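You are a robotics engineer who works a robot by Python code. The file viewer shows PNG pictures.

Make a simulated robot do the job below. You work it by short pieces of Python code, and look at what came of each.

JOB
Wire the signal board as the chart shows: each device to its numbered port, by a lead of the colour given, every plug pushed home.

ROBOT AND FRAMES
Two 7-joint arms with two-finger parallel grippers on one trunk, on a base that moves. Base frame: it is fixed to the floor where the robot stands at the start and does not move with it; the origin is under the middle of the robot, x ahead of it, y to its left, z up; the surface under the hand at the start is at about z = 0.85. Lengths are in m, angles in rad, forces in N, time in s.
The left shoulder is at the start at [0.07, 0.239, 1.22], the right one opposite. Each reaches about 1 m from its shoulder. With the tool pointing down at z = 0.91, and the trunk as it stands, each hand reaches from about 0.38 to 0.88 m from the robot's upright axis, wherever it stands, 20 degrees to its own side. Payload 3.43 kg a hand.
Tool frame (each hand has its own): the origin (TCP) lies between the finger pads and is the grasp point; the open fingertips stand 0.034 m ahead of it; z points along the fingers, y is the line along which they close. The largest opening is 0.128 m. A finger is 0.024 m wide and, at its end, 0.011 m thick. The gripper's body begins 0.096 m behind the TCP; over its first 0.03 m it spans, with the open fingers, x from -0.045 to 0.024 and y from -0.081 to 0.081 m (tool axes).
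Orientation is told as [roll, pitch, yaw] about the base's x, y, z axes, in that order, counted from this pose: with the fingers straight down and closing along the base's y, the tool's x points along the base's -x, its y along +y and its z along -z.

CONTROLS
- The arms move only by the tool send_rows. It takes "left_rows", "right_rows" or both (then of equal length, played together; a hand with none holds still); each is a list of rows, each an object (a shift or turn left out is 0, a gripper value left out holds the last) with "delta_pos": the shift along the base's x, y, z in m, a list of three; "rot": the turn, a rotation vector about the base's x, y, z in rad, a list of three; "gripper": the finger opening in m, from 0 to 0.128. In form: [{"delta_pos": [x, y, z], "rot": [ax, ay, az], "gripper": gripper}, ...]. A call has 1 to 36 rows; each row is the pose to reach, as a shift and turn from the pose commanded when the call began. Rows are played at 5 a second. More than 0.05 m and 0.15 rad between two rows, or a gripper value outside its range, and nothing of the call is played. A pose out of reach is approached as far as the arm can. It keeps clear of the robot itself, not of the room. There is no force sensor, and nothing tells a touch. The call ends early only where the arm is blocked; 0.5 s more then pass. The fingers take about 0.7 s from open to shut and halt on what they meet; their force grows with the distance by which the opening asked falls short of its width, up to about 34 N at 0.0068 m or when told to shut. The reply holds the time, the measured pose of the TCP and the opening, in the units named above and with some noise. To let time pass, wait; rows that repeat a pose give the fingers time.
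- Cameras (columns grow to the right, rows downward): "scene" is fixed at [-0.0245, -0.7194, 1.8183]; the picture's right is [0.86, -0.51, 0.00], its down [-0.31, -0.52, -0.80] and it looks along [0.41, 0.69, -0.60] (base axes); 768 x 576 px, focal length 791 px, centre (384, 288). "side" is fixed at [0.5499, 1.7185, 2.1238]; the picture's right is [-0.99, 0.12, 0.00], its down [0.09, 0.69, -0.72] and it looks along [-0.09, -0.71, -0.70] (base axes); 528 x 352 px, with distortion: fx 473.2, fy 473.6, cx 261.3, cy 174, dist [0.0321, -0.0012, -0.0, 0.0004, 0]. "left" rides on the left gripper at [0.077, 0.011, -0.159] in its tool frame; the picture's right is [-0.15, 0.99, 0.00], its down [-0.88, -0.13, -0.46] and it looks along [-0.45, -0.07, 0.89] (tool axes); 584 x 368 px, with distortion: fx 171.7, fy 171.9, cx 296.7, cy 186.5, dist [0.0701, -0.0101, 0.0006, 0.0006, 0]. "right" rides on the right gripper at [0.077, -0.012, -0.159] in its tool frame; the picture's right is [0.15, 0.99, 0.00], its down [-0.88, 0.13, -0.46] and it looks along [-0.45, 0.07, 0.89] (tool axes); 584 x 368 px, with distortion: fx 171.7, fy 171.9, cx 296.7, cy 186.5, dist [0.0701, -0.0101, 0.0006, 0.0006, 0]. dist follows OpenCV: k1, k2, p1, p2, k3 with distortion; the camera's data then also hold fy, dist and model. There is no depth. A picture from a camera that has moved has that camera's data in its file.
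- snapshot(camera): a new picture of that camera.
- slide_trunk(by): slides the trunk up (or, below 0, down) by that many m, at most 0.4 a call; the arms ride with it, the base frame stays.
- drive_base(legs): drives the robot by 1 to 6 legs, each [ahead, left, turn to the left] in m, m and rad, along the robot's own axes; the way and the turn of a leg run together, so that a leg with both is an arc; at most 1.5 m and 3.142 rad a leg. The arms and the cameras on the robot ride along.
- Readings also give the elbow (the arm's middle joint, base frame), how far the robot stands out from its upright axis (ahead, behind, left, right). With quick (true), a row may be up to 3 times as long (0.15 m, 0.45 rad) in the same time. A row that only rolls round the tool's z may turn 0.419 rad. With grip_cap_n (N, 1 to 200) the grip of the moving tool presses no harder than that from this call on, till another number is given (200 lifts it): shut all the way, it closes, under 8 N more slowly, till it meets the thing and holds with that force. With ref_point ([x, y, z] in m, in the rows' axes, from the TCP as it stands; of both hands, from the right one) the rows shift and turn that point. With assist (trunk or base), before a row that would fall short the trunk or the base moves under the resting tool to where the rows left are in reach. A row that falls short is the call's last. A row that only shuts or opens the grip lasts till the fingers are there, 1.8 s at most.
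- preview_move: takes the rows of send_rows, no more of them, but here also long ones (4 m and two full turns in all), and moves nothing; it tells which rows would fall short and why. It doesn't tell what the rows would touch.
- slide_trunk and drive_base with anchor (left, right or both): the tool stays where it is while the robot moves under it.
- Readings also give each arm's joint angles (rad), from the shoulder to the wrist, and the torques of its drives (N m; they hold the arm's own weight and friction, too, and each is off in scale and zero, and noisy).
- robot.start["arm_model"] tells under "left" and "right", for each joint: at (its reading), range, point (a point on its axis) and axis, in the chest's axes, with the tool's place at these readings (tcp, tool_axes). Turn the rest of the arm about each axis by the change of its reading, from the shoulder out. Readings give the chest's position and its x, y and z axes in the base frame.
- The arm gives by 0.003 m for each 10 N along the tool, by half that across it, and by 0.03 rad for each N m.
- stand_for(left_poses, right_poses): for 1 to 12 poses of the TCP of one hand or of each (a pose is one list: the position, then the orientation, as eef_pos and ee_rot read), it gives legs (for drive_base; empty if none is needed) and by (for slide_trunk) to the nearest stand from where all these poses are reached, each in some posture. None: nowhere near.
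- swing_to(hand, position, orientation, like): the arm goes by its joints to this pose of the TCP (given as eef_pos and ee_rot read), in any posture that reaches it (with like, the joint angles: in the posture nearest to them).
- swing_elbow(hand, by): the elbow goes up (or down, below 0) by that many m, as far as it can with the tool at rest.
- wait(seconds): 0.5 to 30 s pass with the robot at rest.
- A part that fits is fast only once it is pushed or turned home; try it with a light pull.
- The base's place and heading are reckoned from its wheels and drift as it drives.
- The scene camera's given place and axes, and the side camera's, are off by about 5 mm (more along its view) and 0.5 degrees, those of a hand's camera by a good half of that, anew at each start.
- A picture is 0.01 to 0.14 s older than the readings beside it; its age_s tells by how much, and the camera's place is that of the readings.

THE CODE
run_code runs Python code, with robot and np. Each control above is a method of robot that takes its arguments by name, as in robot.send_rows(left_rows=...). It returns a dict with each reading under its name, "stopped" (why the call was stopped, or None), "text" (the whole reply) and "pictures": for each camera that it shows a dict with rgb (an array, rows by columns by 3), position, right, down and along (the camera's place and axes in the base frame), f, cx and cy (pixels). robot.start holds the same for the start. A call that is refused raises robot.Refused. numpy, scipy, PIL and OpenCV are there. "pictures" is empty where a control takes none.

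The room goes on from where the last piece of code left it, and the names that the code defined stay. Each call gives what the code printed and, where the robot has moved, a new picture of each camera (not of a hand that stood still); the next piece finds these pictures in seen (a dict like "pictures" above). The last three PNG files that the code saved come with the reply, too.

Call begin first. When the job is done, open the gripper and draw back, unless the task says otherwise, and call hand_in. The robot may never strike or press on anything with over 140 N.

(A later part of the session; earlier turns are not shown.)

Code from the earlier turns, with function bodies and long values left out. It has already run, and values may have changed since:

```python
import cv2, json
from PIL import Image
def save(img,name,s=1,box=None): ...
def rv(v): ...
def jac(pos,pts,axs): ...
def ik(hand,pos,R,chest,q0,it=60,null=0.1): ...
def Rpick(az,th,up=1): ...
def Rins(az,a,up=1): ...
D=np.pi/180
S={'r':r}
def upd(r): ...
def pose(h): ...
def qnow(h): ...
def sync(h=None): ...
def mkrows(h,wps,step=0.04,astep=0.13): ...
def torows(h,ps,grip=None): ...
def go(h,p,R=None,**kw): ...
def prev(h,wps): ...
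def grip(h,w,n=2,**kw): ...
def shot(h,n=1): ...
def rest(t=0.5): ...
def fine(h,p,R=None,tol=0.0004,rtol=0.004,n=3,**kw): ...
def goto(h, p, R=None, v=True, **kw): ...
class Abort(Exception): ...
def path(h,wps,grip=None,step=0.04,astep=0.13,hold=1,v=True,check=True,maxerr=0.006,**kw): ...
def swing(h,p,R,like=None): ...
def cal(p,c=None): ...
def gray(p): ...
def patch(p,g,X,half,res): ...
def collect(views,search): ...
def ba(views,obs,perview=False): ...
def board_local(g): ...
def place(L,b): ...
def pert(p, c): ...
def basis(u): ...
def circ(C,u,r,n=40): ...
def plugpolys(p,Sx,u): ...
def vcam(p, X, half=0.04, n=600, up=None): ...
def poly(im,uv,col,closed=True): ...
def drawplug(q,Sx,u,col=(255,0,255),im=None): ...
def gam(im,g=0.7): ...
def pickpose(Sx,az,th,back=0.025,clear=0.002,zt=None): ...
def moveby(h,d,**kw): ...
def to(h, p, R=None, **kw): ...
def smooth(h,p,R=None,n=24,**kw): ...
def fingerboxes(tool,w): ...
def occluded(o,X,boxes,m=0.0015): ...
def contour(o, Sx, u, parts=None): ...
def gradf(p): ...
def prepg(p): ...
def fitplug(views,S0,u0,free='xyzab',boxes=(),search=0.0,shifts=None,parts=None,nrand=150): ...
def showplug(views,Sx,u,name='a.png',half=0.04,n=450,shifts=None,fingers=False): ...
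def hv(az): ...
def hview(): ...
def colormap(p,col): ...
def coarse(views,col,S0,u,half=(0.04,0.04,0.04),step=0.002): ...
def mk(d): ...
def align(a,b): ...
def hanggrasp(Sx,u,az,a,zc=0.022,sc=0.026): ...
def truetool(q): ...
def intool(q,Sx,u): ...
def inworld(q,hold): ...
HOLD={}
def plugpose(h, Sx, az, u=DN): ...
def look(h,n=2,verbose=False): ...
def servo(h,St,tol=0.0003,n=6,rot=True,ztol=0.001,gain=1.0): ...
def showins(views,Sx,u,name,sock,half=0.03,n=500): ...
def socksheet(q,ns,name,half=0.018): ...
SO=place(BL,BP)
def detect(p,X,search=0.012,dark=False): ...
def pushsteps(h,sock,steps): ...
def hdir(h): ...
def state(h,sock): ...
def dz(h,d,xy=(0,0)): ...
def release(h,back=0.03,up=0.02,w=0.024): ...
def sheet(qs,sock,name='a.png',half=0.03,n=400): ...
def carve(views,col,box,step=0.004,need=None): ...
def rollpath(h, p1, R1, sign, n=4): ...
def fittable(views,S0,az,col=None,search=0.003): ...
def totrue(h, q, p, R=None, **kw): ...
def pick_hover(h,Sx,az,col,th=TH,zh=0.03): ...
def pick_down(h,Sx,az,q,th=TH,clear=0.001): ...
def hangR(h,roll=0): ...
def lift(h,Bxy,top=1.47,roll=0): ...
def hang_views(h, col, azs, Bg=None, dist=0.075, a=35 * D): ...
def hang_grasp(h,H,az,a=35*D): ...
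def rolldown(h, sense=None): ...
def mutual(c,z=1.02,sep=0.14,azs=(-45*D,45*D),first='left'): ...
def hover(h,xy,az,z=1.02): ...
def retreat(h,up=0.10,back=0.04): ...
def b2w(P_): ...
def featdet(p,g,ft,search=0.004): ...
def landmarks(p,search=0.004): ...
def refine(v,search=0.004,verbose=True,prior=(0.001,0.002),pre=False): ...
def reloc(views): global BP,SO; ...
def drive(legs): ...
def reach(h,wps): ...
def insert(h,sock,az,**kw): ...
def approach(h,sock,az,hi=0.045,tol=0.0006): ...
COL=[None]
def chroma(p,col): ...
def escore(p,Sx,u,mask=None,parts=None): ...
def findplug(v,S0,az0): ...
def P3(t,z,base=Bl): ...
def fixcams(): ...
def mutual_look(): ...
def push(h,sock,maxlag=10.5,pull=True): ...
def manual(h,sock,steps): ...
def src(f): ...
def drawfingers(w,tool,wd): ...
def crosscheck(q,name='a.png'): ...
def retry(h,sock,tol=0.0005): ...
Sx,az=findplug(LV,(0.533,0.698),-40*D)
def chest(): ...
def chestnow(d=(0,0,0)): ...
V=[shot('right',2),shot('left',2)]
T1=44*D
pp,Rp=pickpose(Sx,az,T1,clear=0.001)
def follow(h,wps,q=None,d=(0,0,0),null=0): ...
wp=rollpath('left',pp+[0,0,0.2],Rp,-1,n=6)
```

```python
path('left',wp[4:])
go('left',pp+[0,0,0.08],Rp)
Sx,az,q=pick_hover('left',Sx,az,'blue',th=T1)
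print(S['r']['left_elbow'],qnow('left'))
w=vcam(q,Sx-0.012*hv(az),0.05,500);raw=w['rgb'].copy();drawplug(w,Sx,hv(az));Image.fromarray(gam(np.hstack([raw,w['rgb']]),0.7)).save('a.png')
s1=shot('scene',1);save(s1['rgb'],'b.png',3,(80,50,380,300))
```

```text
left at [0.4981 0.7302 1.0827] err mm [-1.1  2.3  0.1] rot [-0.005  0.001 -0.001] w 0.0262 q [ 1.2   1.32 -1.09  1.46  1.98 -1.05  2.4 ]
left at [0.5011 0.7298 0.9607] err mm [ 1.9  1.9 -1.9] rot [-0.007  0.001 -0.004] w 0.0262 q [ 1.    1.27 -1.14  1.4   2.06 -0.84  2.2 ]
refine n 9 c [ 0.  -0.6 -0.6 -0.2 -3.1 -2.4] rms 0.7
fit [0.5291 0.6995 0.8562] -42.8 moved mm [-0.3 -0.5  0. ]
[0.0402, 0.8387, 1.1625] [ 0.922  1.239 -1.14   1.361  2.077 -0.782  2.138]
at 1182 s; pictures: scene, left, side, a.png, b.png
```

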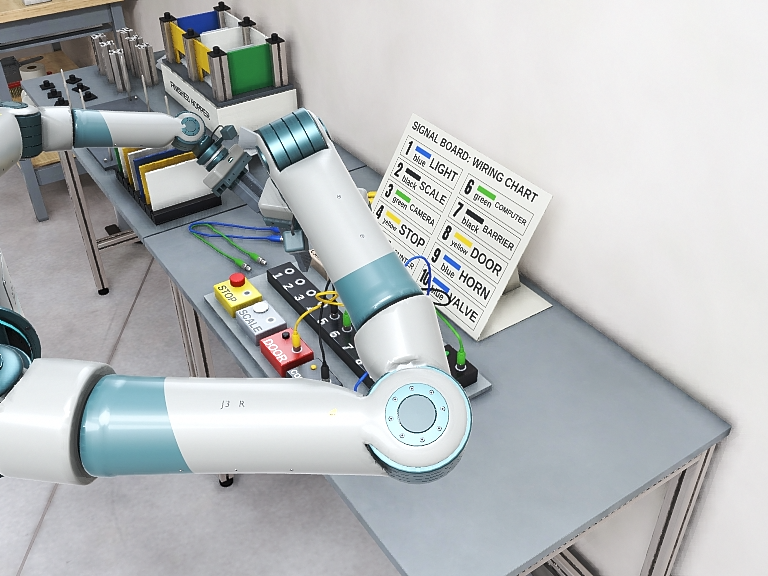

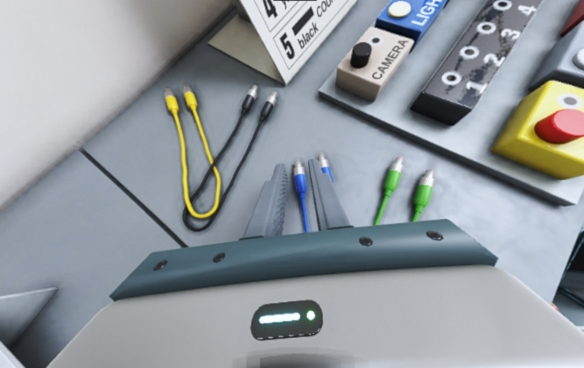

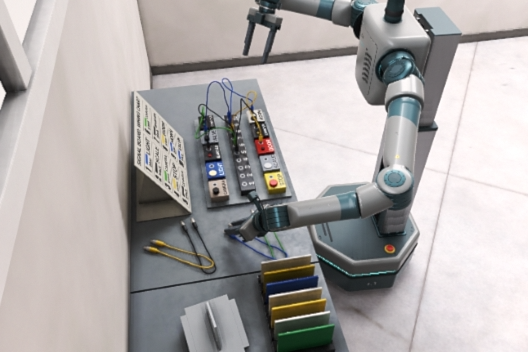

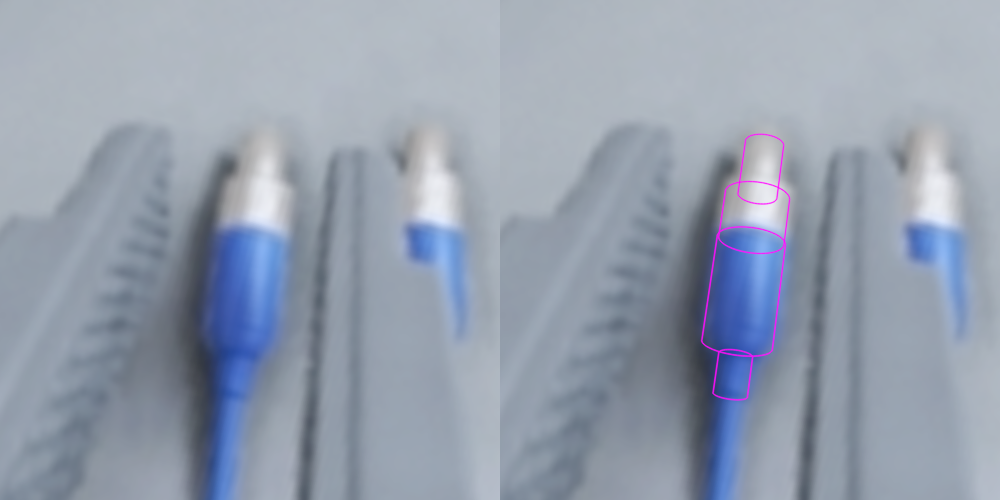

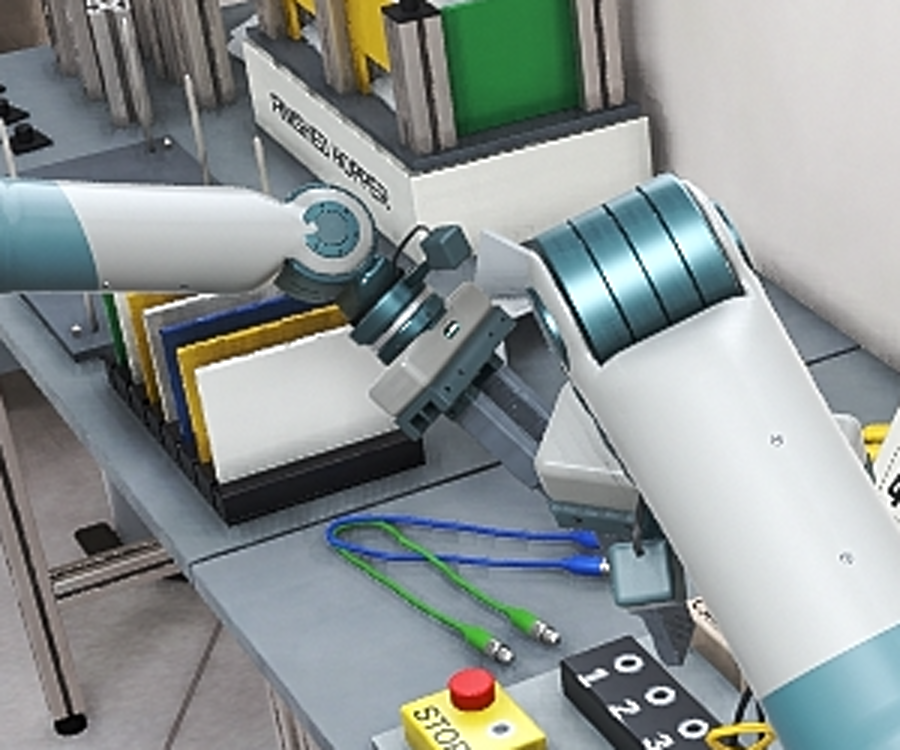

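```python
Sx=Sx+0.0005*hv(az)
q0,q1=pick_down('left',Sx,az,q,th=T1)
ims=[]
for p_ in (q0,q1):
    w=vcam(p_,Sx-0.012*hv(az),0.04,450);raw=w['rgb'].copy();drawplug(w,*(inworld(p_,HOLD['left']) if p_ is q1 else (Sx,hv(az))));ims.append(np.vstack([raw,w['rgb']]))
Image.fromarray(gam(np.hstack(ims),0.7)).save('a.png')
```

```text
pick err mm [-0.6  0.9  0.5] n 4
w 0.0124
hold [ 0.0082 -0.0004  0.0465] [ 0.6924 -0.0014  0.7215]
at 1187 s; pictures: scene, left, side, a.png
```

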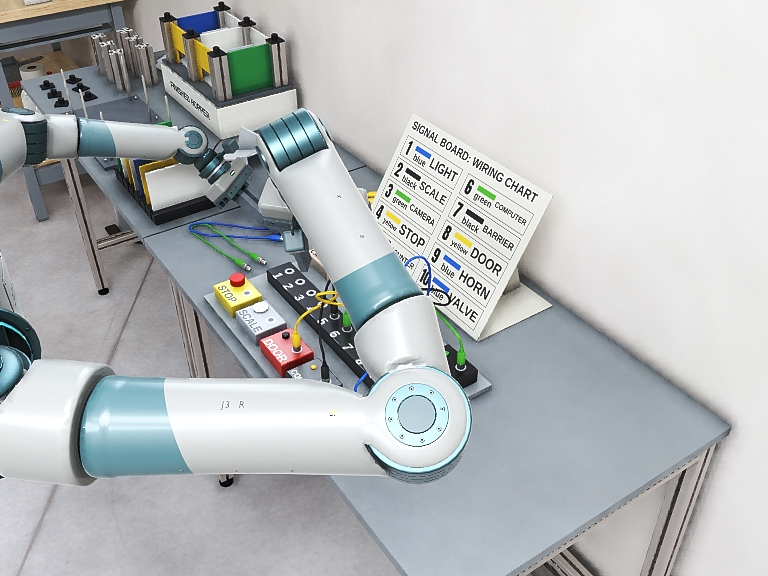

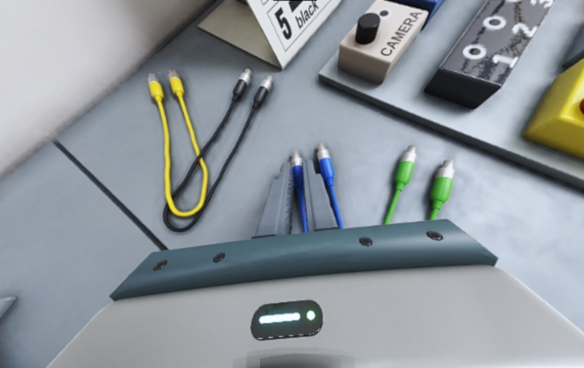

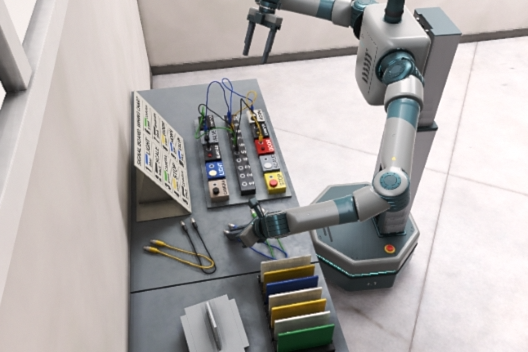

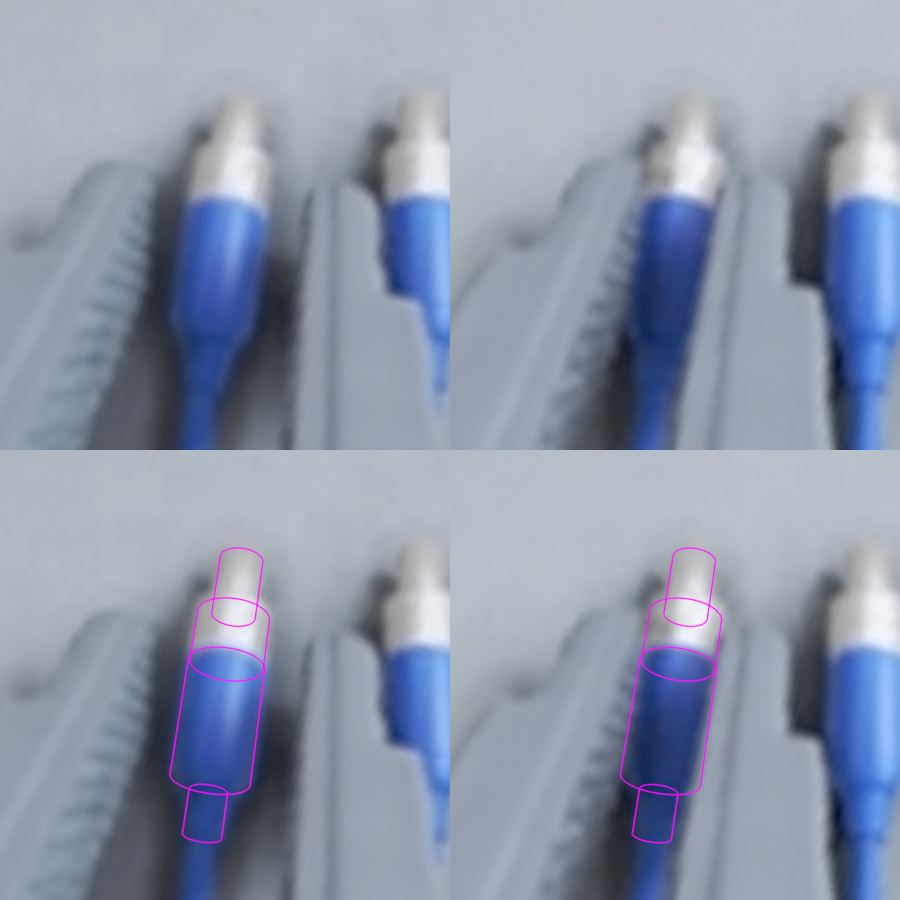

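```python
h='left'
moveby(h,[0,0,0.03],step=0.01,v=False)
go(h,(0.45,0.755,1.03),step=0.02,v=False);rest()
a1=shot('scene',1)
go(h,(0.40,0.785,1.11),step=0.012);rest()
a2=shot('scene',1)
Image.fromarray(np.hstack([cv2.resize(a['rgb'][60:300,100:330],None,fx=3,fy=3,interpolation=cv2.INTER_CUBIC) for a in (a1,a2)])).save('a.png')
```

```text
left at [0.3998 0.7849 1.1106] err mm [-0.2 -0.1  0.6] rot [-0.    -0.003  0.002] w 0.0124 q [ 1.08  1.57 -1.01  1.58  2.15 -1.07  2.27]
at 1194 s; pictures: scene, left, side, a.png
```

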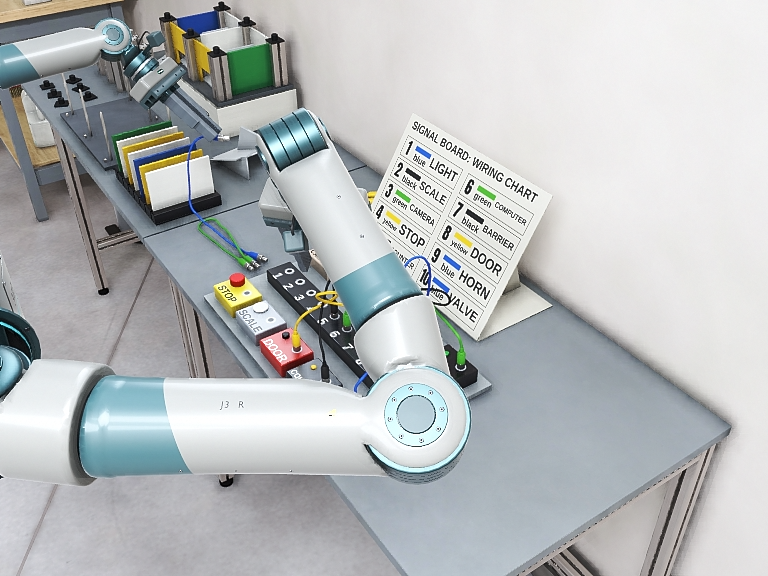

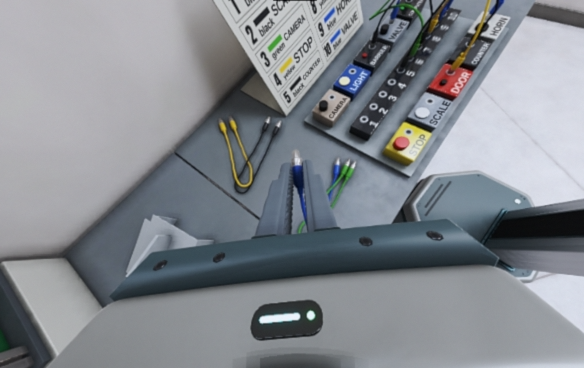

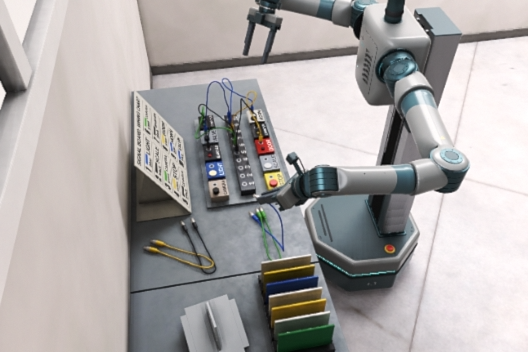

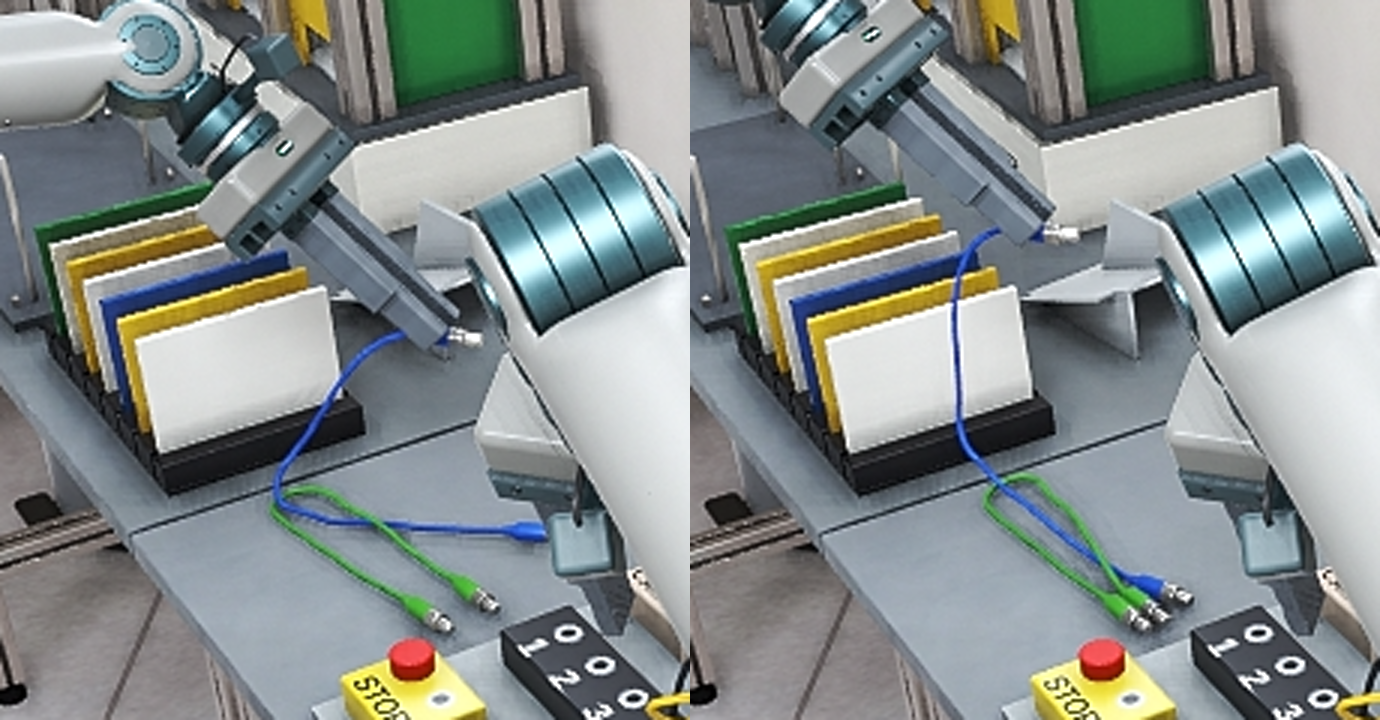

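```python
A=[]
for p_ in [(0.39,0.775,1.16),(0.39,0.75,1.21),(0.40,0.72,1.25)]:
    go(h,p_,step=0.008,v=False);rest();A.append(shot('scene',1))
print(qnow(h))
Image.fromarray(np.hstack([cv2.resize(a['rgb'][120:300,150:310],None,fx=3.3,fy=3.3,interpolation=cv2.INTER_CUBIC) for a in A])).save('a.png')
```

```text
[ 1.29   1.461 -0.789  1.688  1.977 -1.356  2.665]
at 1201 s; pictures: scene, left, side, a.png
```

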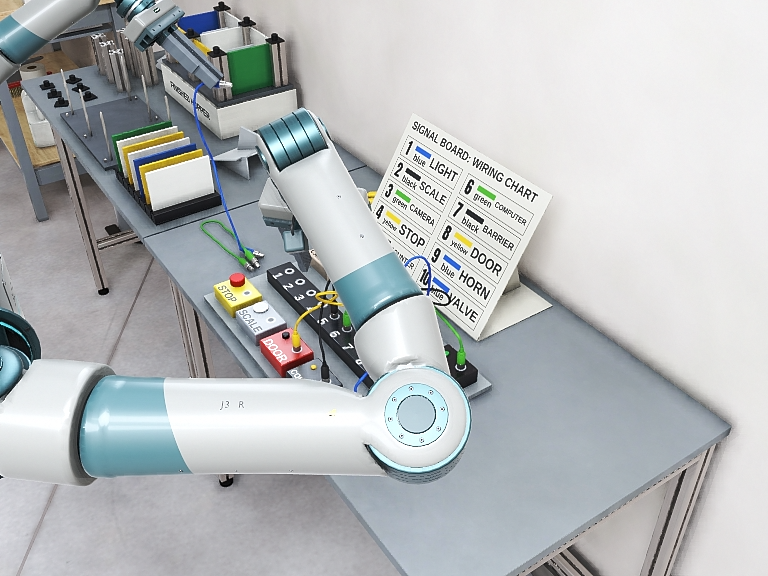

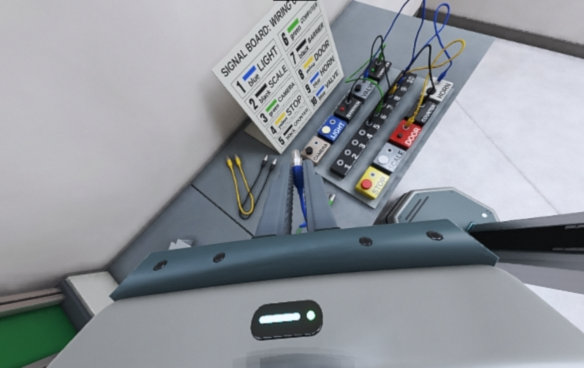

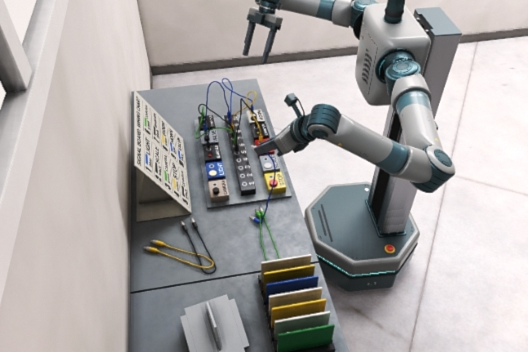

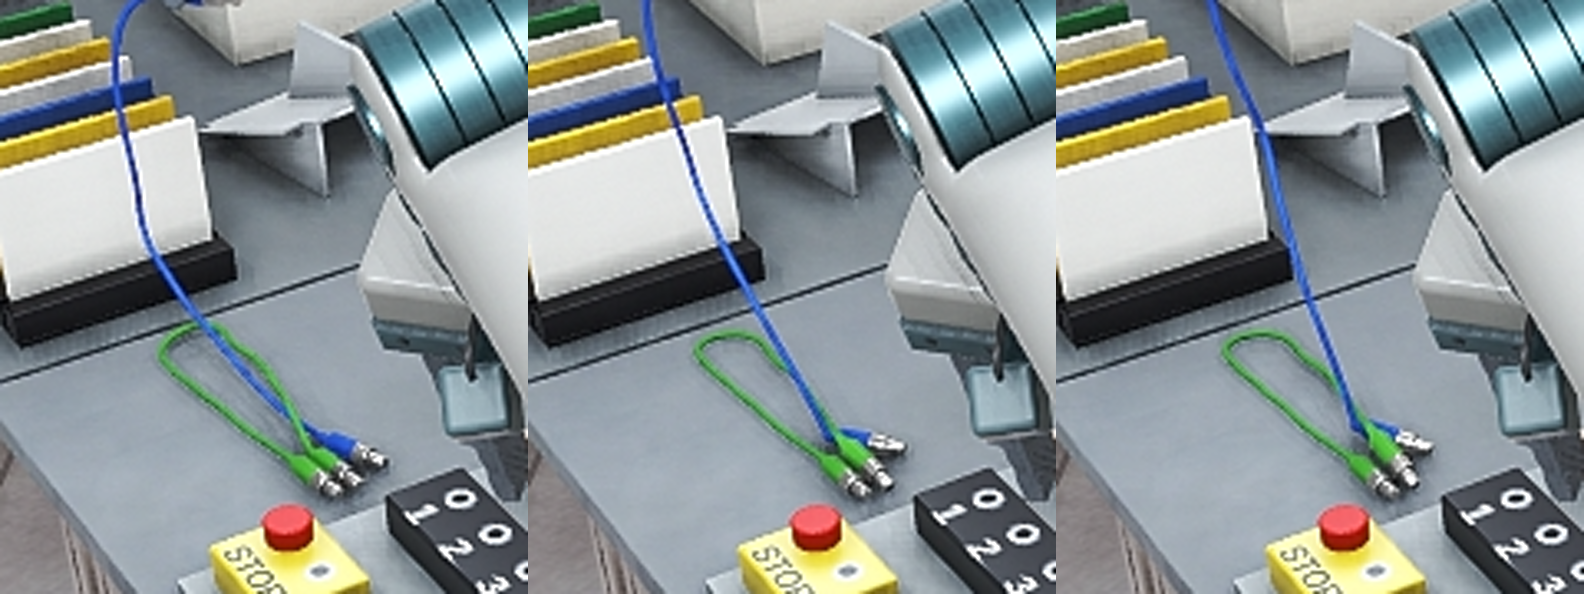

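```python
A=[]
for p_,a_ in [((0.405,0.69,1.275),-55),((0.41,0.66,1.305),-68),((0.41,0.635,1.34),-80)]:
    go(h,p_,Rpick(a_*D,T1),step=0.005,astep=0.05,v=False);rest();A.append(shot('scene',1))
print(qnow(h))
Image.fromarray(np.hstack([cv2.resize(a['rgb'][120:300,150:310],None,fx=3.3,fy=3.3,interpolation=cv2.INTER_CUBIC) for a in A])).save('a.png')
```

```text
[ 1.557  1.082 -0.773  1.346  2.136 -1.881  2.344]
at 1210 s; pictures: scene, left, side, a.png
```

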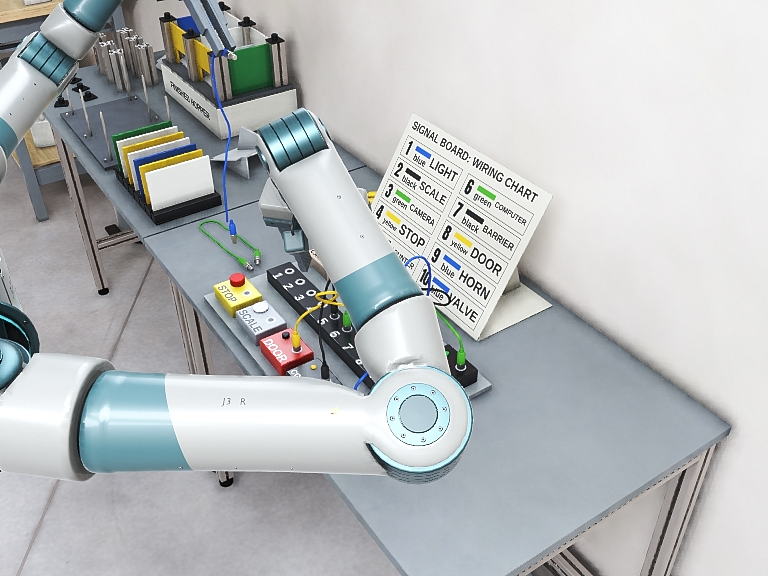

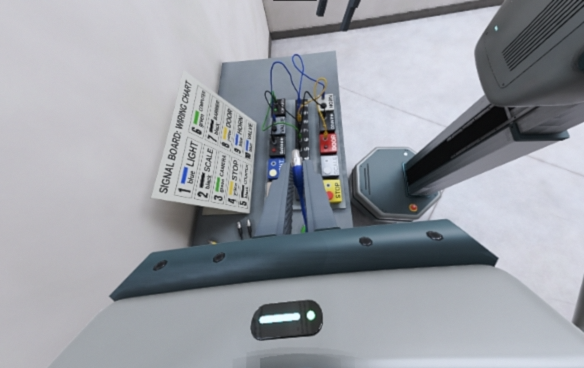

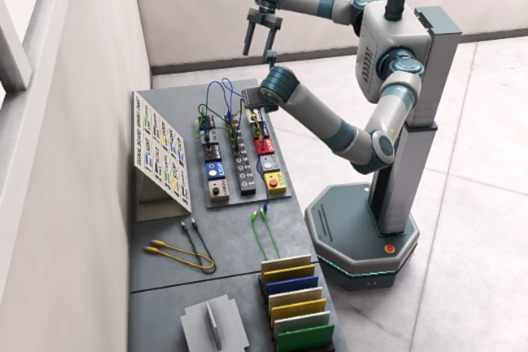

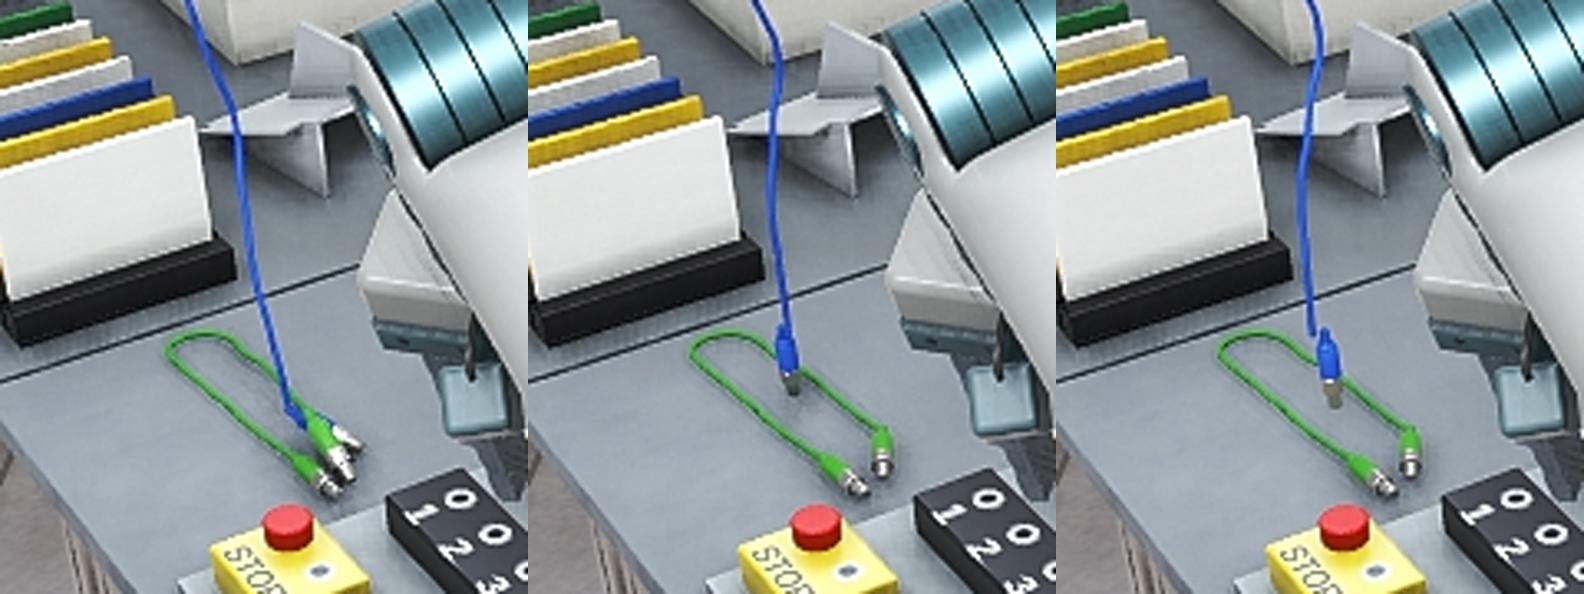

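```python
RhL=Rpick(-85*D,33*D)@rv([0,0,10*D])
smooth('left',(0.41,0.60,1.45),RhL,n=12)
smooth('left',(0.40,0.43,1.55),RhL,n=22)
COL[0]='blue'
H=hang_views('right','blue',[85*D,35*D])
def showhang(H):
    ims=[]
    for p_,sh in zip(H['HV'],H['sh']):
        w=vcam(p_,H['S']+sh+[0,0,0.012],0.04,400);raw=w['rgb'].copy();drawplug(w,H['S']+sh,H['u']);ims.append(np.vstack([raw,w['rgb']]))
    Image.fromarray(gam(np.hstack(ims),0.7)).save('a.png')
showhang(H)
```

```text
left at [0.4093 0.6003 1.4518] err mm [-0.7  0.3  1.8] rot [ 0.002  0.    -0.   ] w 0.0124 q [ 1.73  0.95 -0.75  1.15  2.26 -1.93  2.24]
left at [0.3975 0.4318 1.5508] err mm [-2.5  1.8  0.8] rot [ 0.002  0.    -0.   ] w 0.0124 q [ 1.92  0.72 -0.8   1.26  2.24 -1.75  2.56]
refine n 20 c [ 1.1 -1.9  0.8 -0.1  1.2  0.7] rms 1.0
refine n 24 c [-0.1 -1.8  1.   1.   2.9 -0.2] rms 0.9
hang [0.3987 0.4679 1.1122] [-0.006  -0.0172 -0.9998] coarse 0.91 offset [ 0.0012  0.0361 -0.4386]
at 1242 s; pictures: scene, right, left, side, a.png
```

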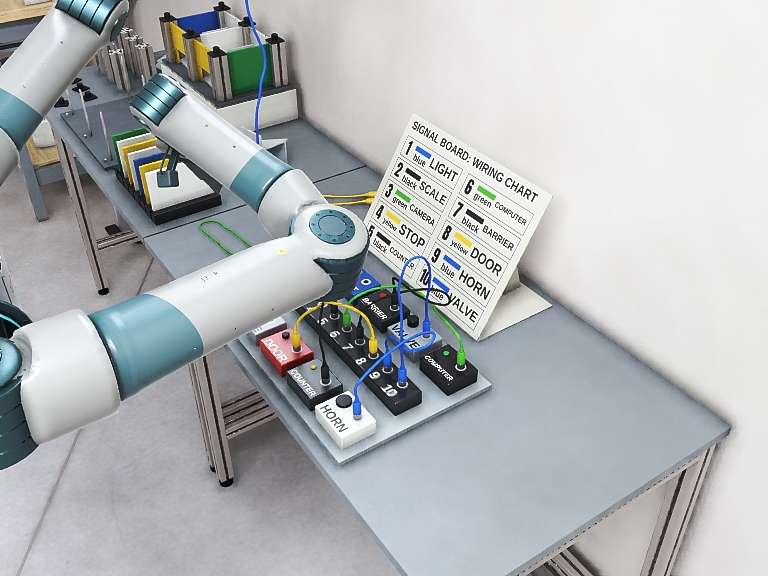

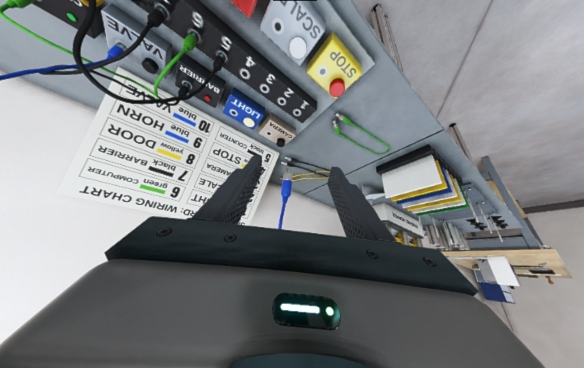

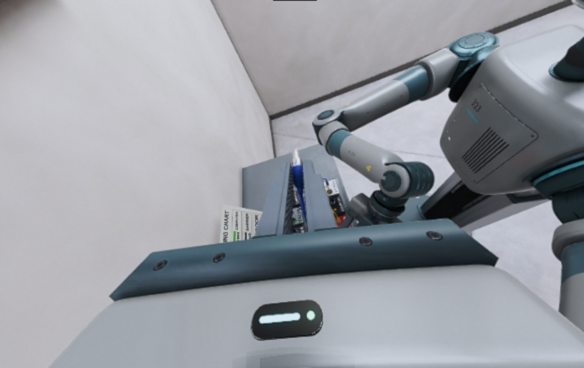

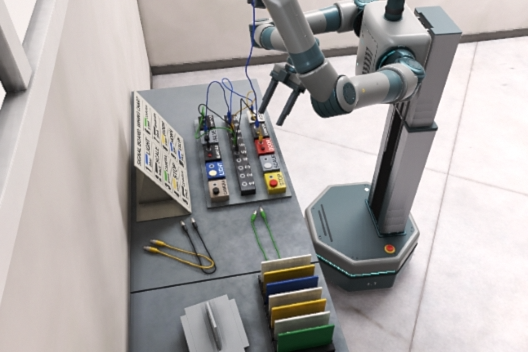

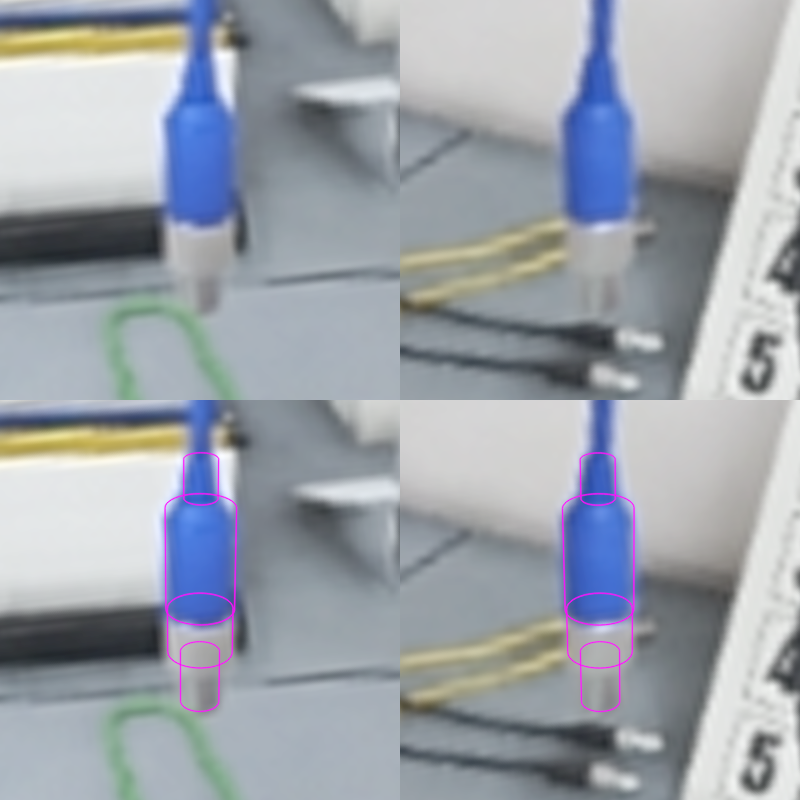

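```python
def showgrasp(h,qs,name='b.png'):
    ims=[]
    for p_ in qs:
        Sx,u=inworld(p_,HOLD[h]);w=vcam(p_,Sx+[0,0,0.012],0.04,400);raw=w['rgb'].copy();drawplug(w,Sx,u);ims.append(np.vstack([raw,w['rgb']]))
    Image.fromarray(gam(np.hstack(ims),0.7)).save(name)
q0,q1=hang_grasp('right',H,50*D);showgrasp('right',(q0,q1))
assert 0.011<S['r']['right_width']<0.014
rolldown('left')
COL[0]=None
q=mutual((0.42,0.49),z=1.04,first='right');crosscheck(q,'c.png')
```

```text
refine n 16 c [-0.7 -0.9  0.4  0.5  1.4  0.5] rms 1.0
in tool [0.0166 0.0016 0.0442] [0.5765 0.0046 0.8171] refit mm [-0.1 -0.2 -0.1]
w 0.0126
left at [0.4307 0.6224 1.2794] err mm [-0.7  2.6  2. ] rot [-0.001  0.003  0.004] w 0.0124 q [ 1.49  1.06 -0.8   1.4   2.03 -1.85 -0.82]
refine n 19 c [-0.6 -0.6 -0.4  1.3 -0.2 -1.5] rms 0.5
refine n 19 c [-0.1 -1.3 -0.2  1.3  1.1  0.9] rms 1.0
left fit minus hold (tool mm) [0.2 0.3 0.4]
right fit minus hold (tool mm) [ 0.5  0.2 -0.5]
at 1262 s; pictures: scene, right, left, side, b.png, a.png, c.png
```

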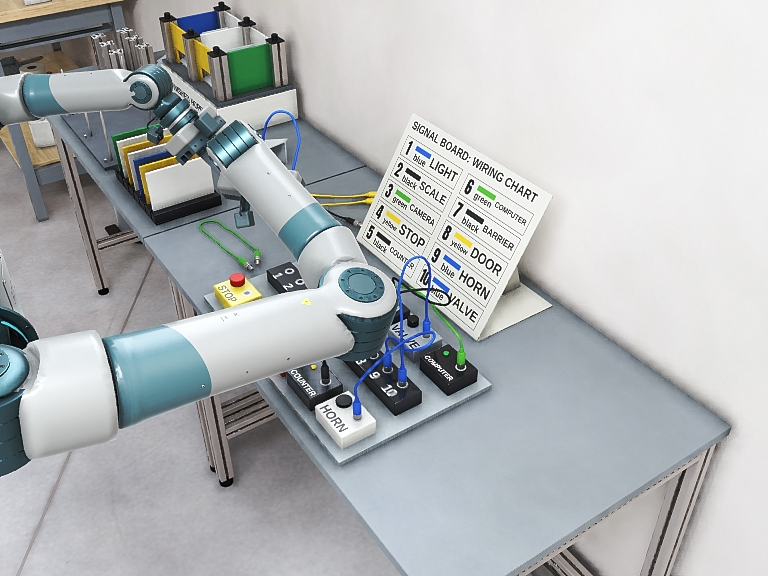

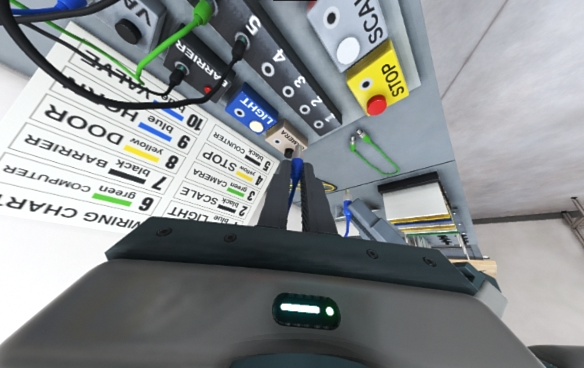

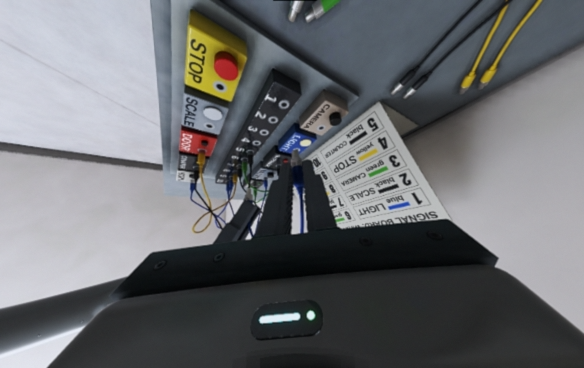

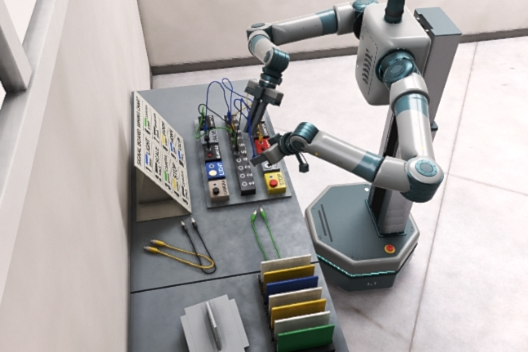

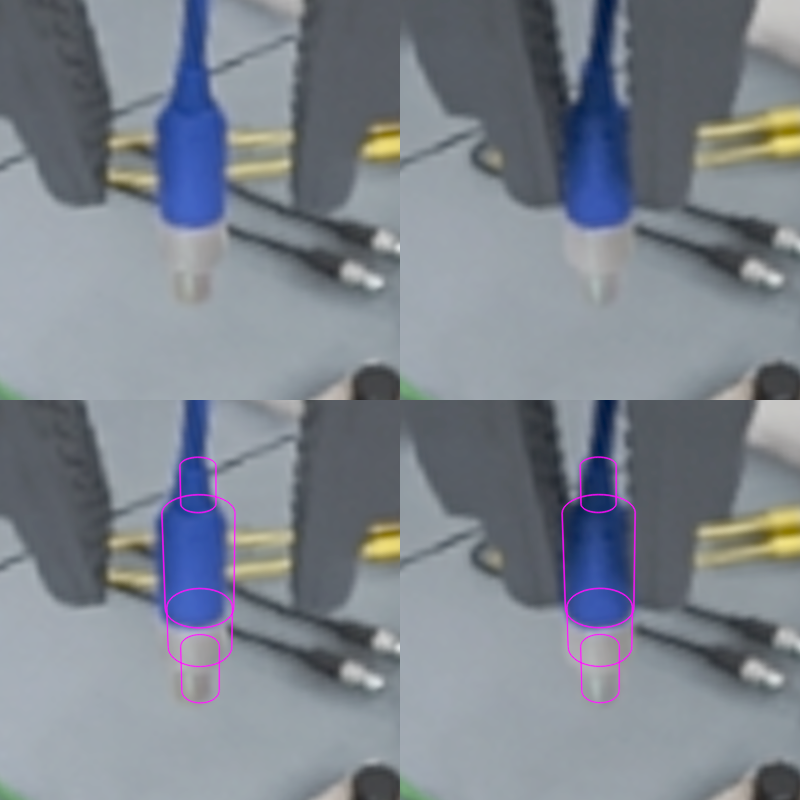

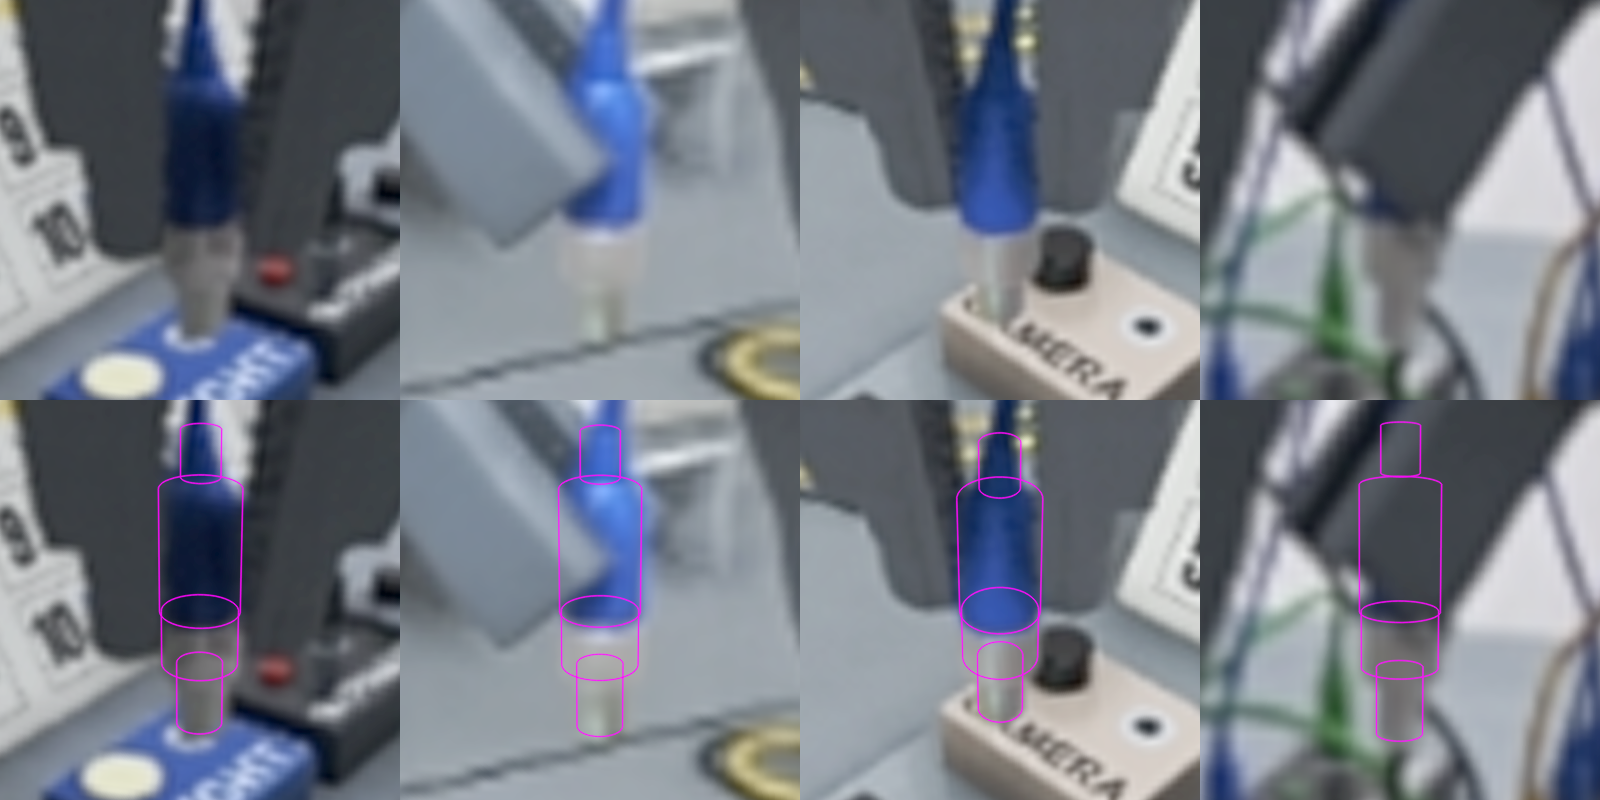

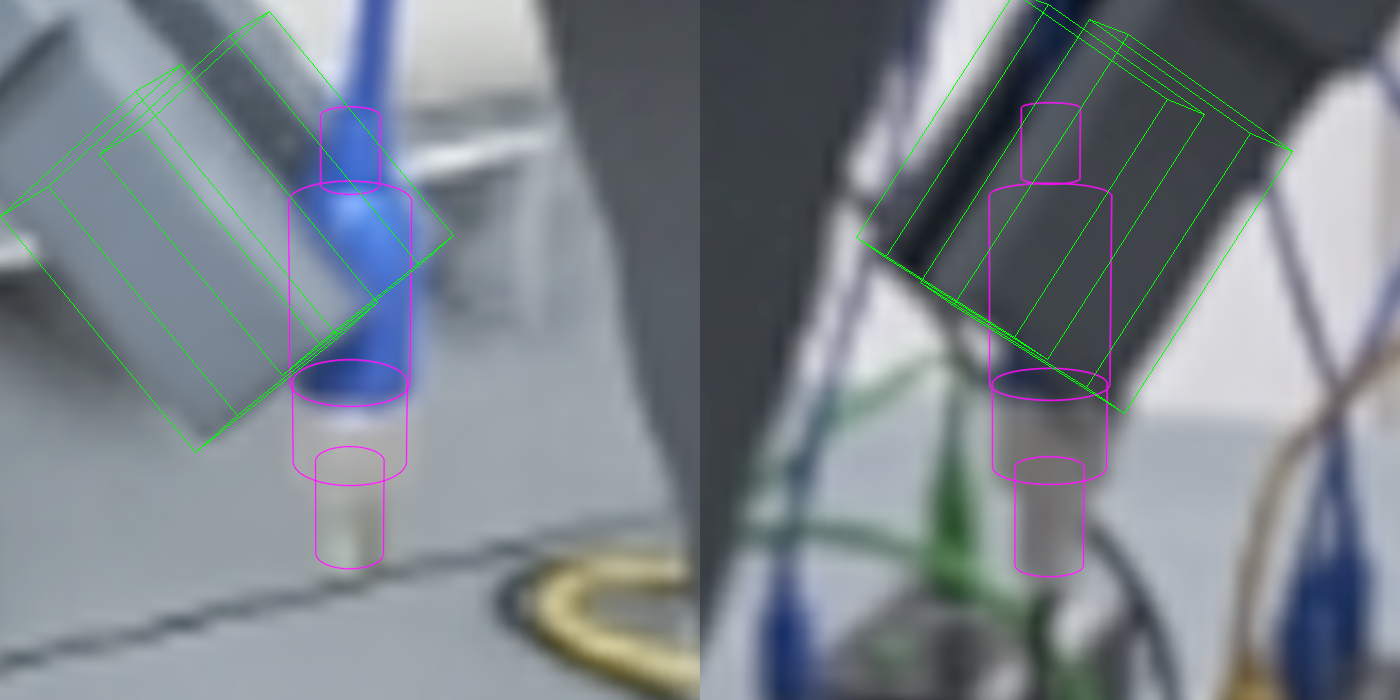

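```python
print(prev('left',[plugpose('left',SO['LIGHT']+[0,0,0.12],-60*D),plugpose('left',SO['LIGHT']-[0,0,0.012],-60*D)]))
print(prev('right',[plugpose('right',SO['p1']+[0,0,0.12],20*D),plugpose('right',SO['p1']-[0,0,0.012],20*D)]))
hover('right',(0.41,0.36),40*D,1.11)
hover('left',(0.52,0.47),-60*D,1.03)
ok,qs=insert('left','LIGHT',-60*D,zh=1.0);print(ok)
```

```text
every row is in reach
every row is in reach
  servo 0 n 14 e mm [-1.01 -0.99 -4.06] tilt deg [ 0.2 -0.1] c [ 0.2  0.5  0.2 -2.5  0.3 -2. ]
  servo 1 n 13 e mm [0.48 0.41 0.58] tilt deg [ 0.2 -0.1] c [-0.1  1.4 -1.2 -1.2  0.2 -0.4]
  servo 0 n 13 e mm [ 0.48  0.41 -3.92] tilt deg [ 0.2 -0.1] c [-0.1  1.4 -1.2 -1.2  0.1 -0.4]
  servo 1 n 13 e mm [ 0.65  0.25 -1.32] tilt deg [ 0.2 -0.1] c [ 0.8 -0.9 -0.9 -1.  -1.4 -0.5]
  servo 2 n 12 e mm [ 0.32 -0.31 -0.17] tilt deg [ 0.2 -0. ] c [ 0.6  1.4 -1.2 -0.5 -2.1 -0.4]
push (height,lag) [(14.2, -0.5), (13.1, 0.5), (11.5, 0.8), (10.0, 1.3), (8.0, 1.3), (7.2, 2.5), (6.6, 4.0), (6.0, 5.3), (2.7, 4.0), (1.7, 5.0), (1.7, 7.0), (1.6, 9.0), (1.6, 10.9)] xy [0.  0.3] w 0.0124 n 14
pull: lag -2.1 moved -0.09 mm
again: height 1.6 lag 10.1
final: height 1.4 lag 1.3
True
at 1291 s; pictures: scene, right, left, side, LIGHT.png
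```

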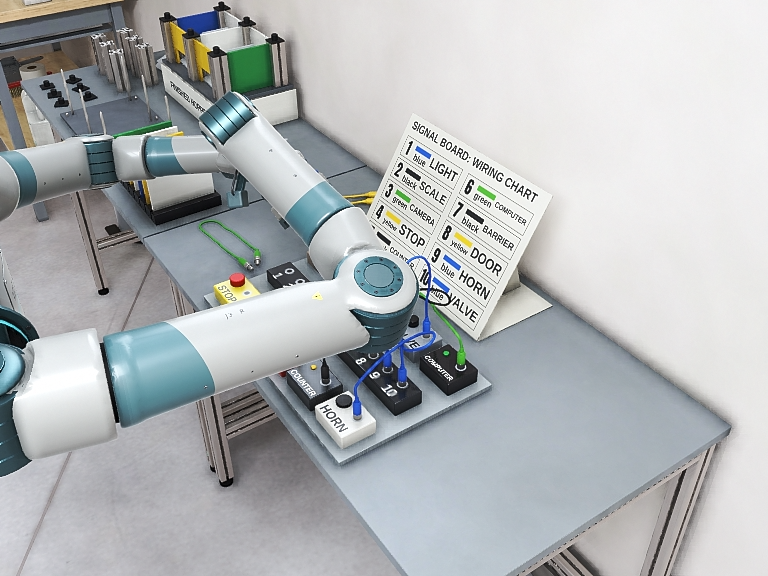

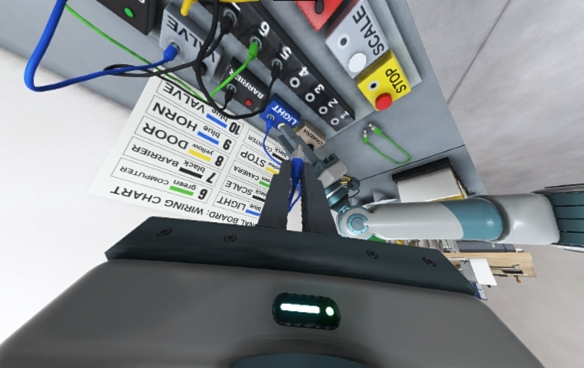

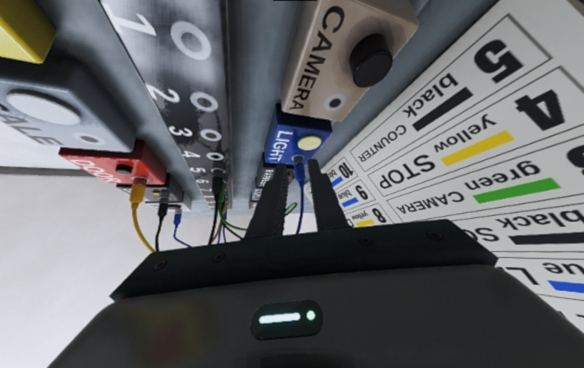

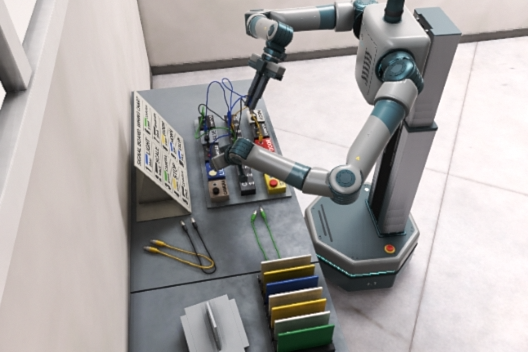

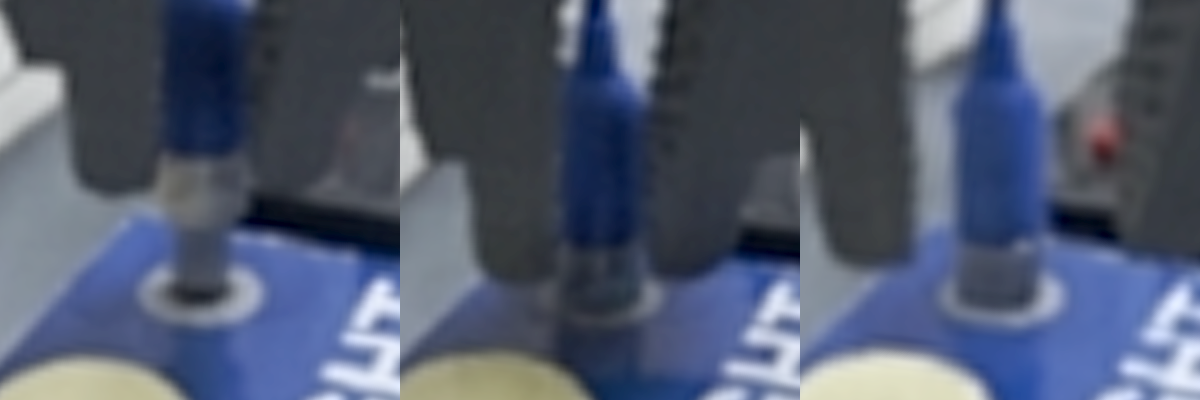

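```python
print(pose('left')[0],S['r']['left_elbow'])
path('left',[((0.52,0.49,0.99),None),((0.50,0.72,1.13),Rins(-60*D,25*D))],step=0.025)
print(S['r']['left_elbow'])
hover('right',(0.43,0.47),25*D,1.06)
ok,qs=insert('right','p1',20*D,zh=1.0);print(ok)
```

```text
[0.5396 0.4493 0.9519] [0.1588, 0.7526, 1.1045]
left at [0.4988 0.7185 1.1299] err mm [-1.2 -1.5 -0.1] rot [ 0.002  0.001 -0.005] w 0.0244 q [ 1.37  1.08 -0.95  1.27  1.68 -1.68 -0.85]
[0.1285, 0.8081, 1.2268]
  servo 0 n 13 e mm [-0.32  1.57 -2.91] tilt deg [0.2 0.1] c [-0.1 -0.8 -0.2  1.3  3.   1.1]
  servo 1 n 12 e mm [-0.17 -1.49 -0.64] tilt deg [0.1 0.1] c [-0.2 -0.5  1.5  0.9  2.5  1.9]
  servo 0 n 12 e mm [-0.17 -1.49 -5.13] tilt deg [0.1 0.1] c [-0.2 -0.5  1.5  0.9  2.5  1.9]
  servo 1 n 12 e mm [ 0.39 -0.95 -1.67] tilt deg [0.1 0.1] c [-0.9 -0.3  0.4  1.9  3.   0.7]
  servo 2 n 11 e mm [ 0.14 -0.1   0.03] tilt deg [0.1 0.2] c [-0.  -0.6  1.   0.1  2.4  0.2]
push (height,lag) [(13.9, -0.6), (11.9, -0.6), (11.3, 0.8), (9.6, 1.1), (7.6, 1.1), (7.0, 2.5), (6.0, 3.5), (3.8, 3.3), (1.4, 2.9), (1.4, 5.0), (1.4, 6.9), (1.4, 8.9), (1.4, 10.9)] xy [ 0.2 -0.2] w 0.0126 n 12
pull: lag -2.0 moved 0.04 mm
again: height 1.4 lag 10.0
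final: height 1.4 lag 1.5
True
at 1321 s; pictures: scene, right, left, side, p1.png
```

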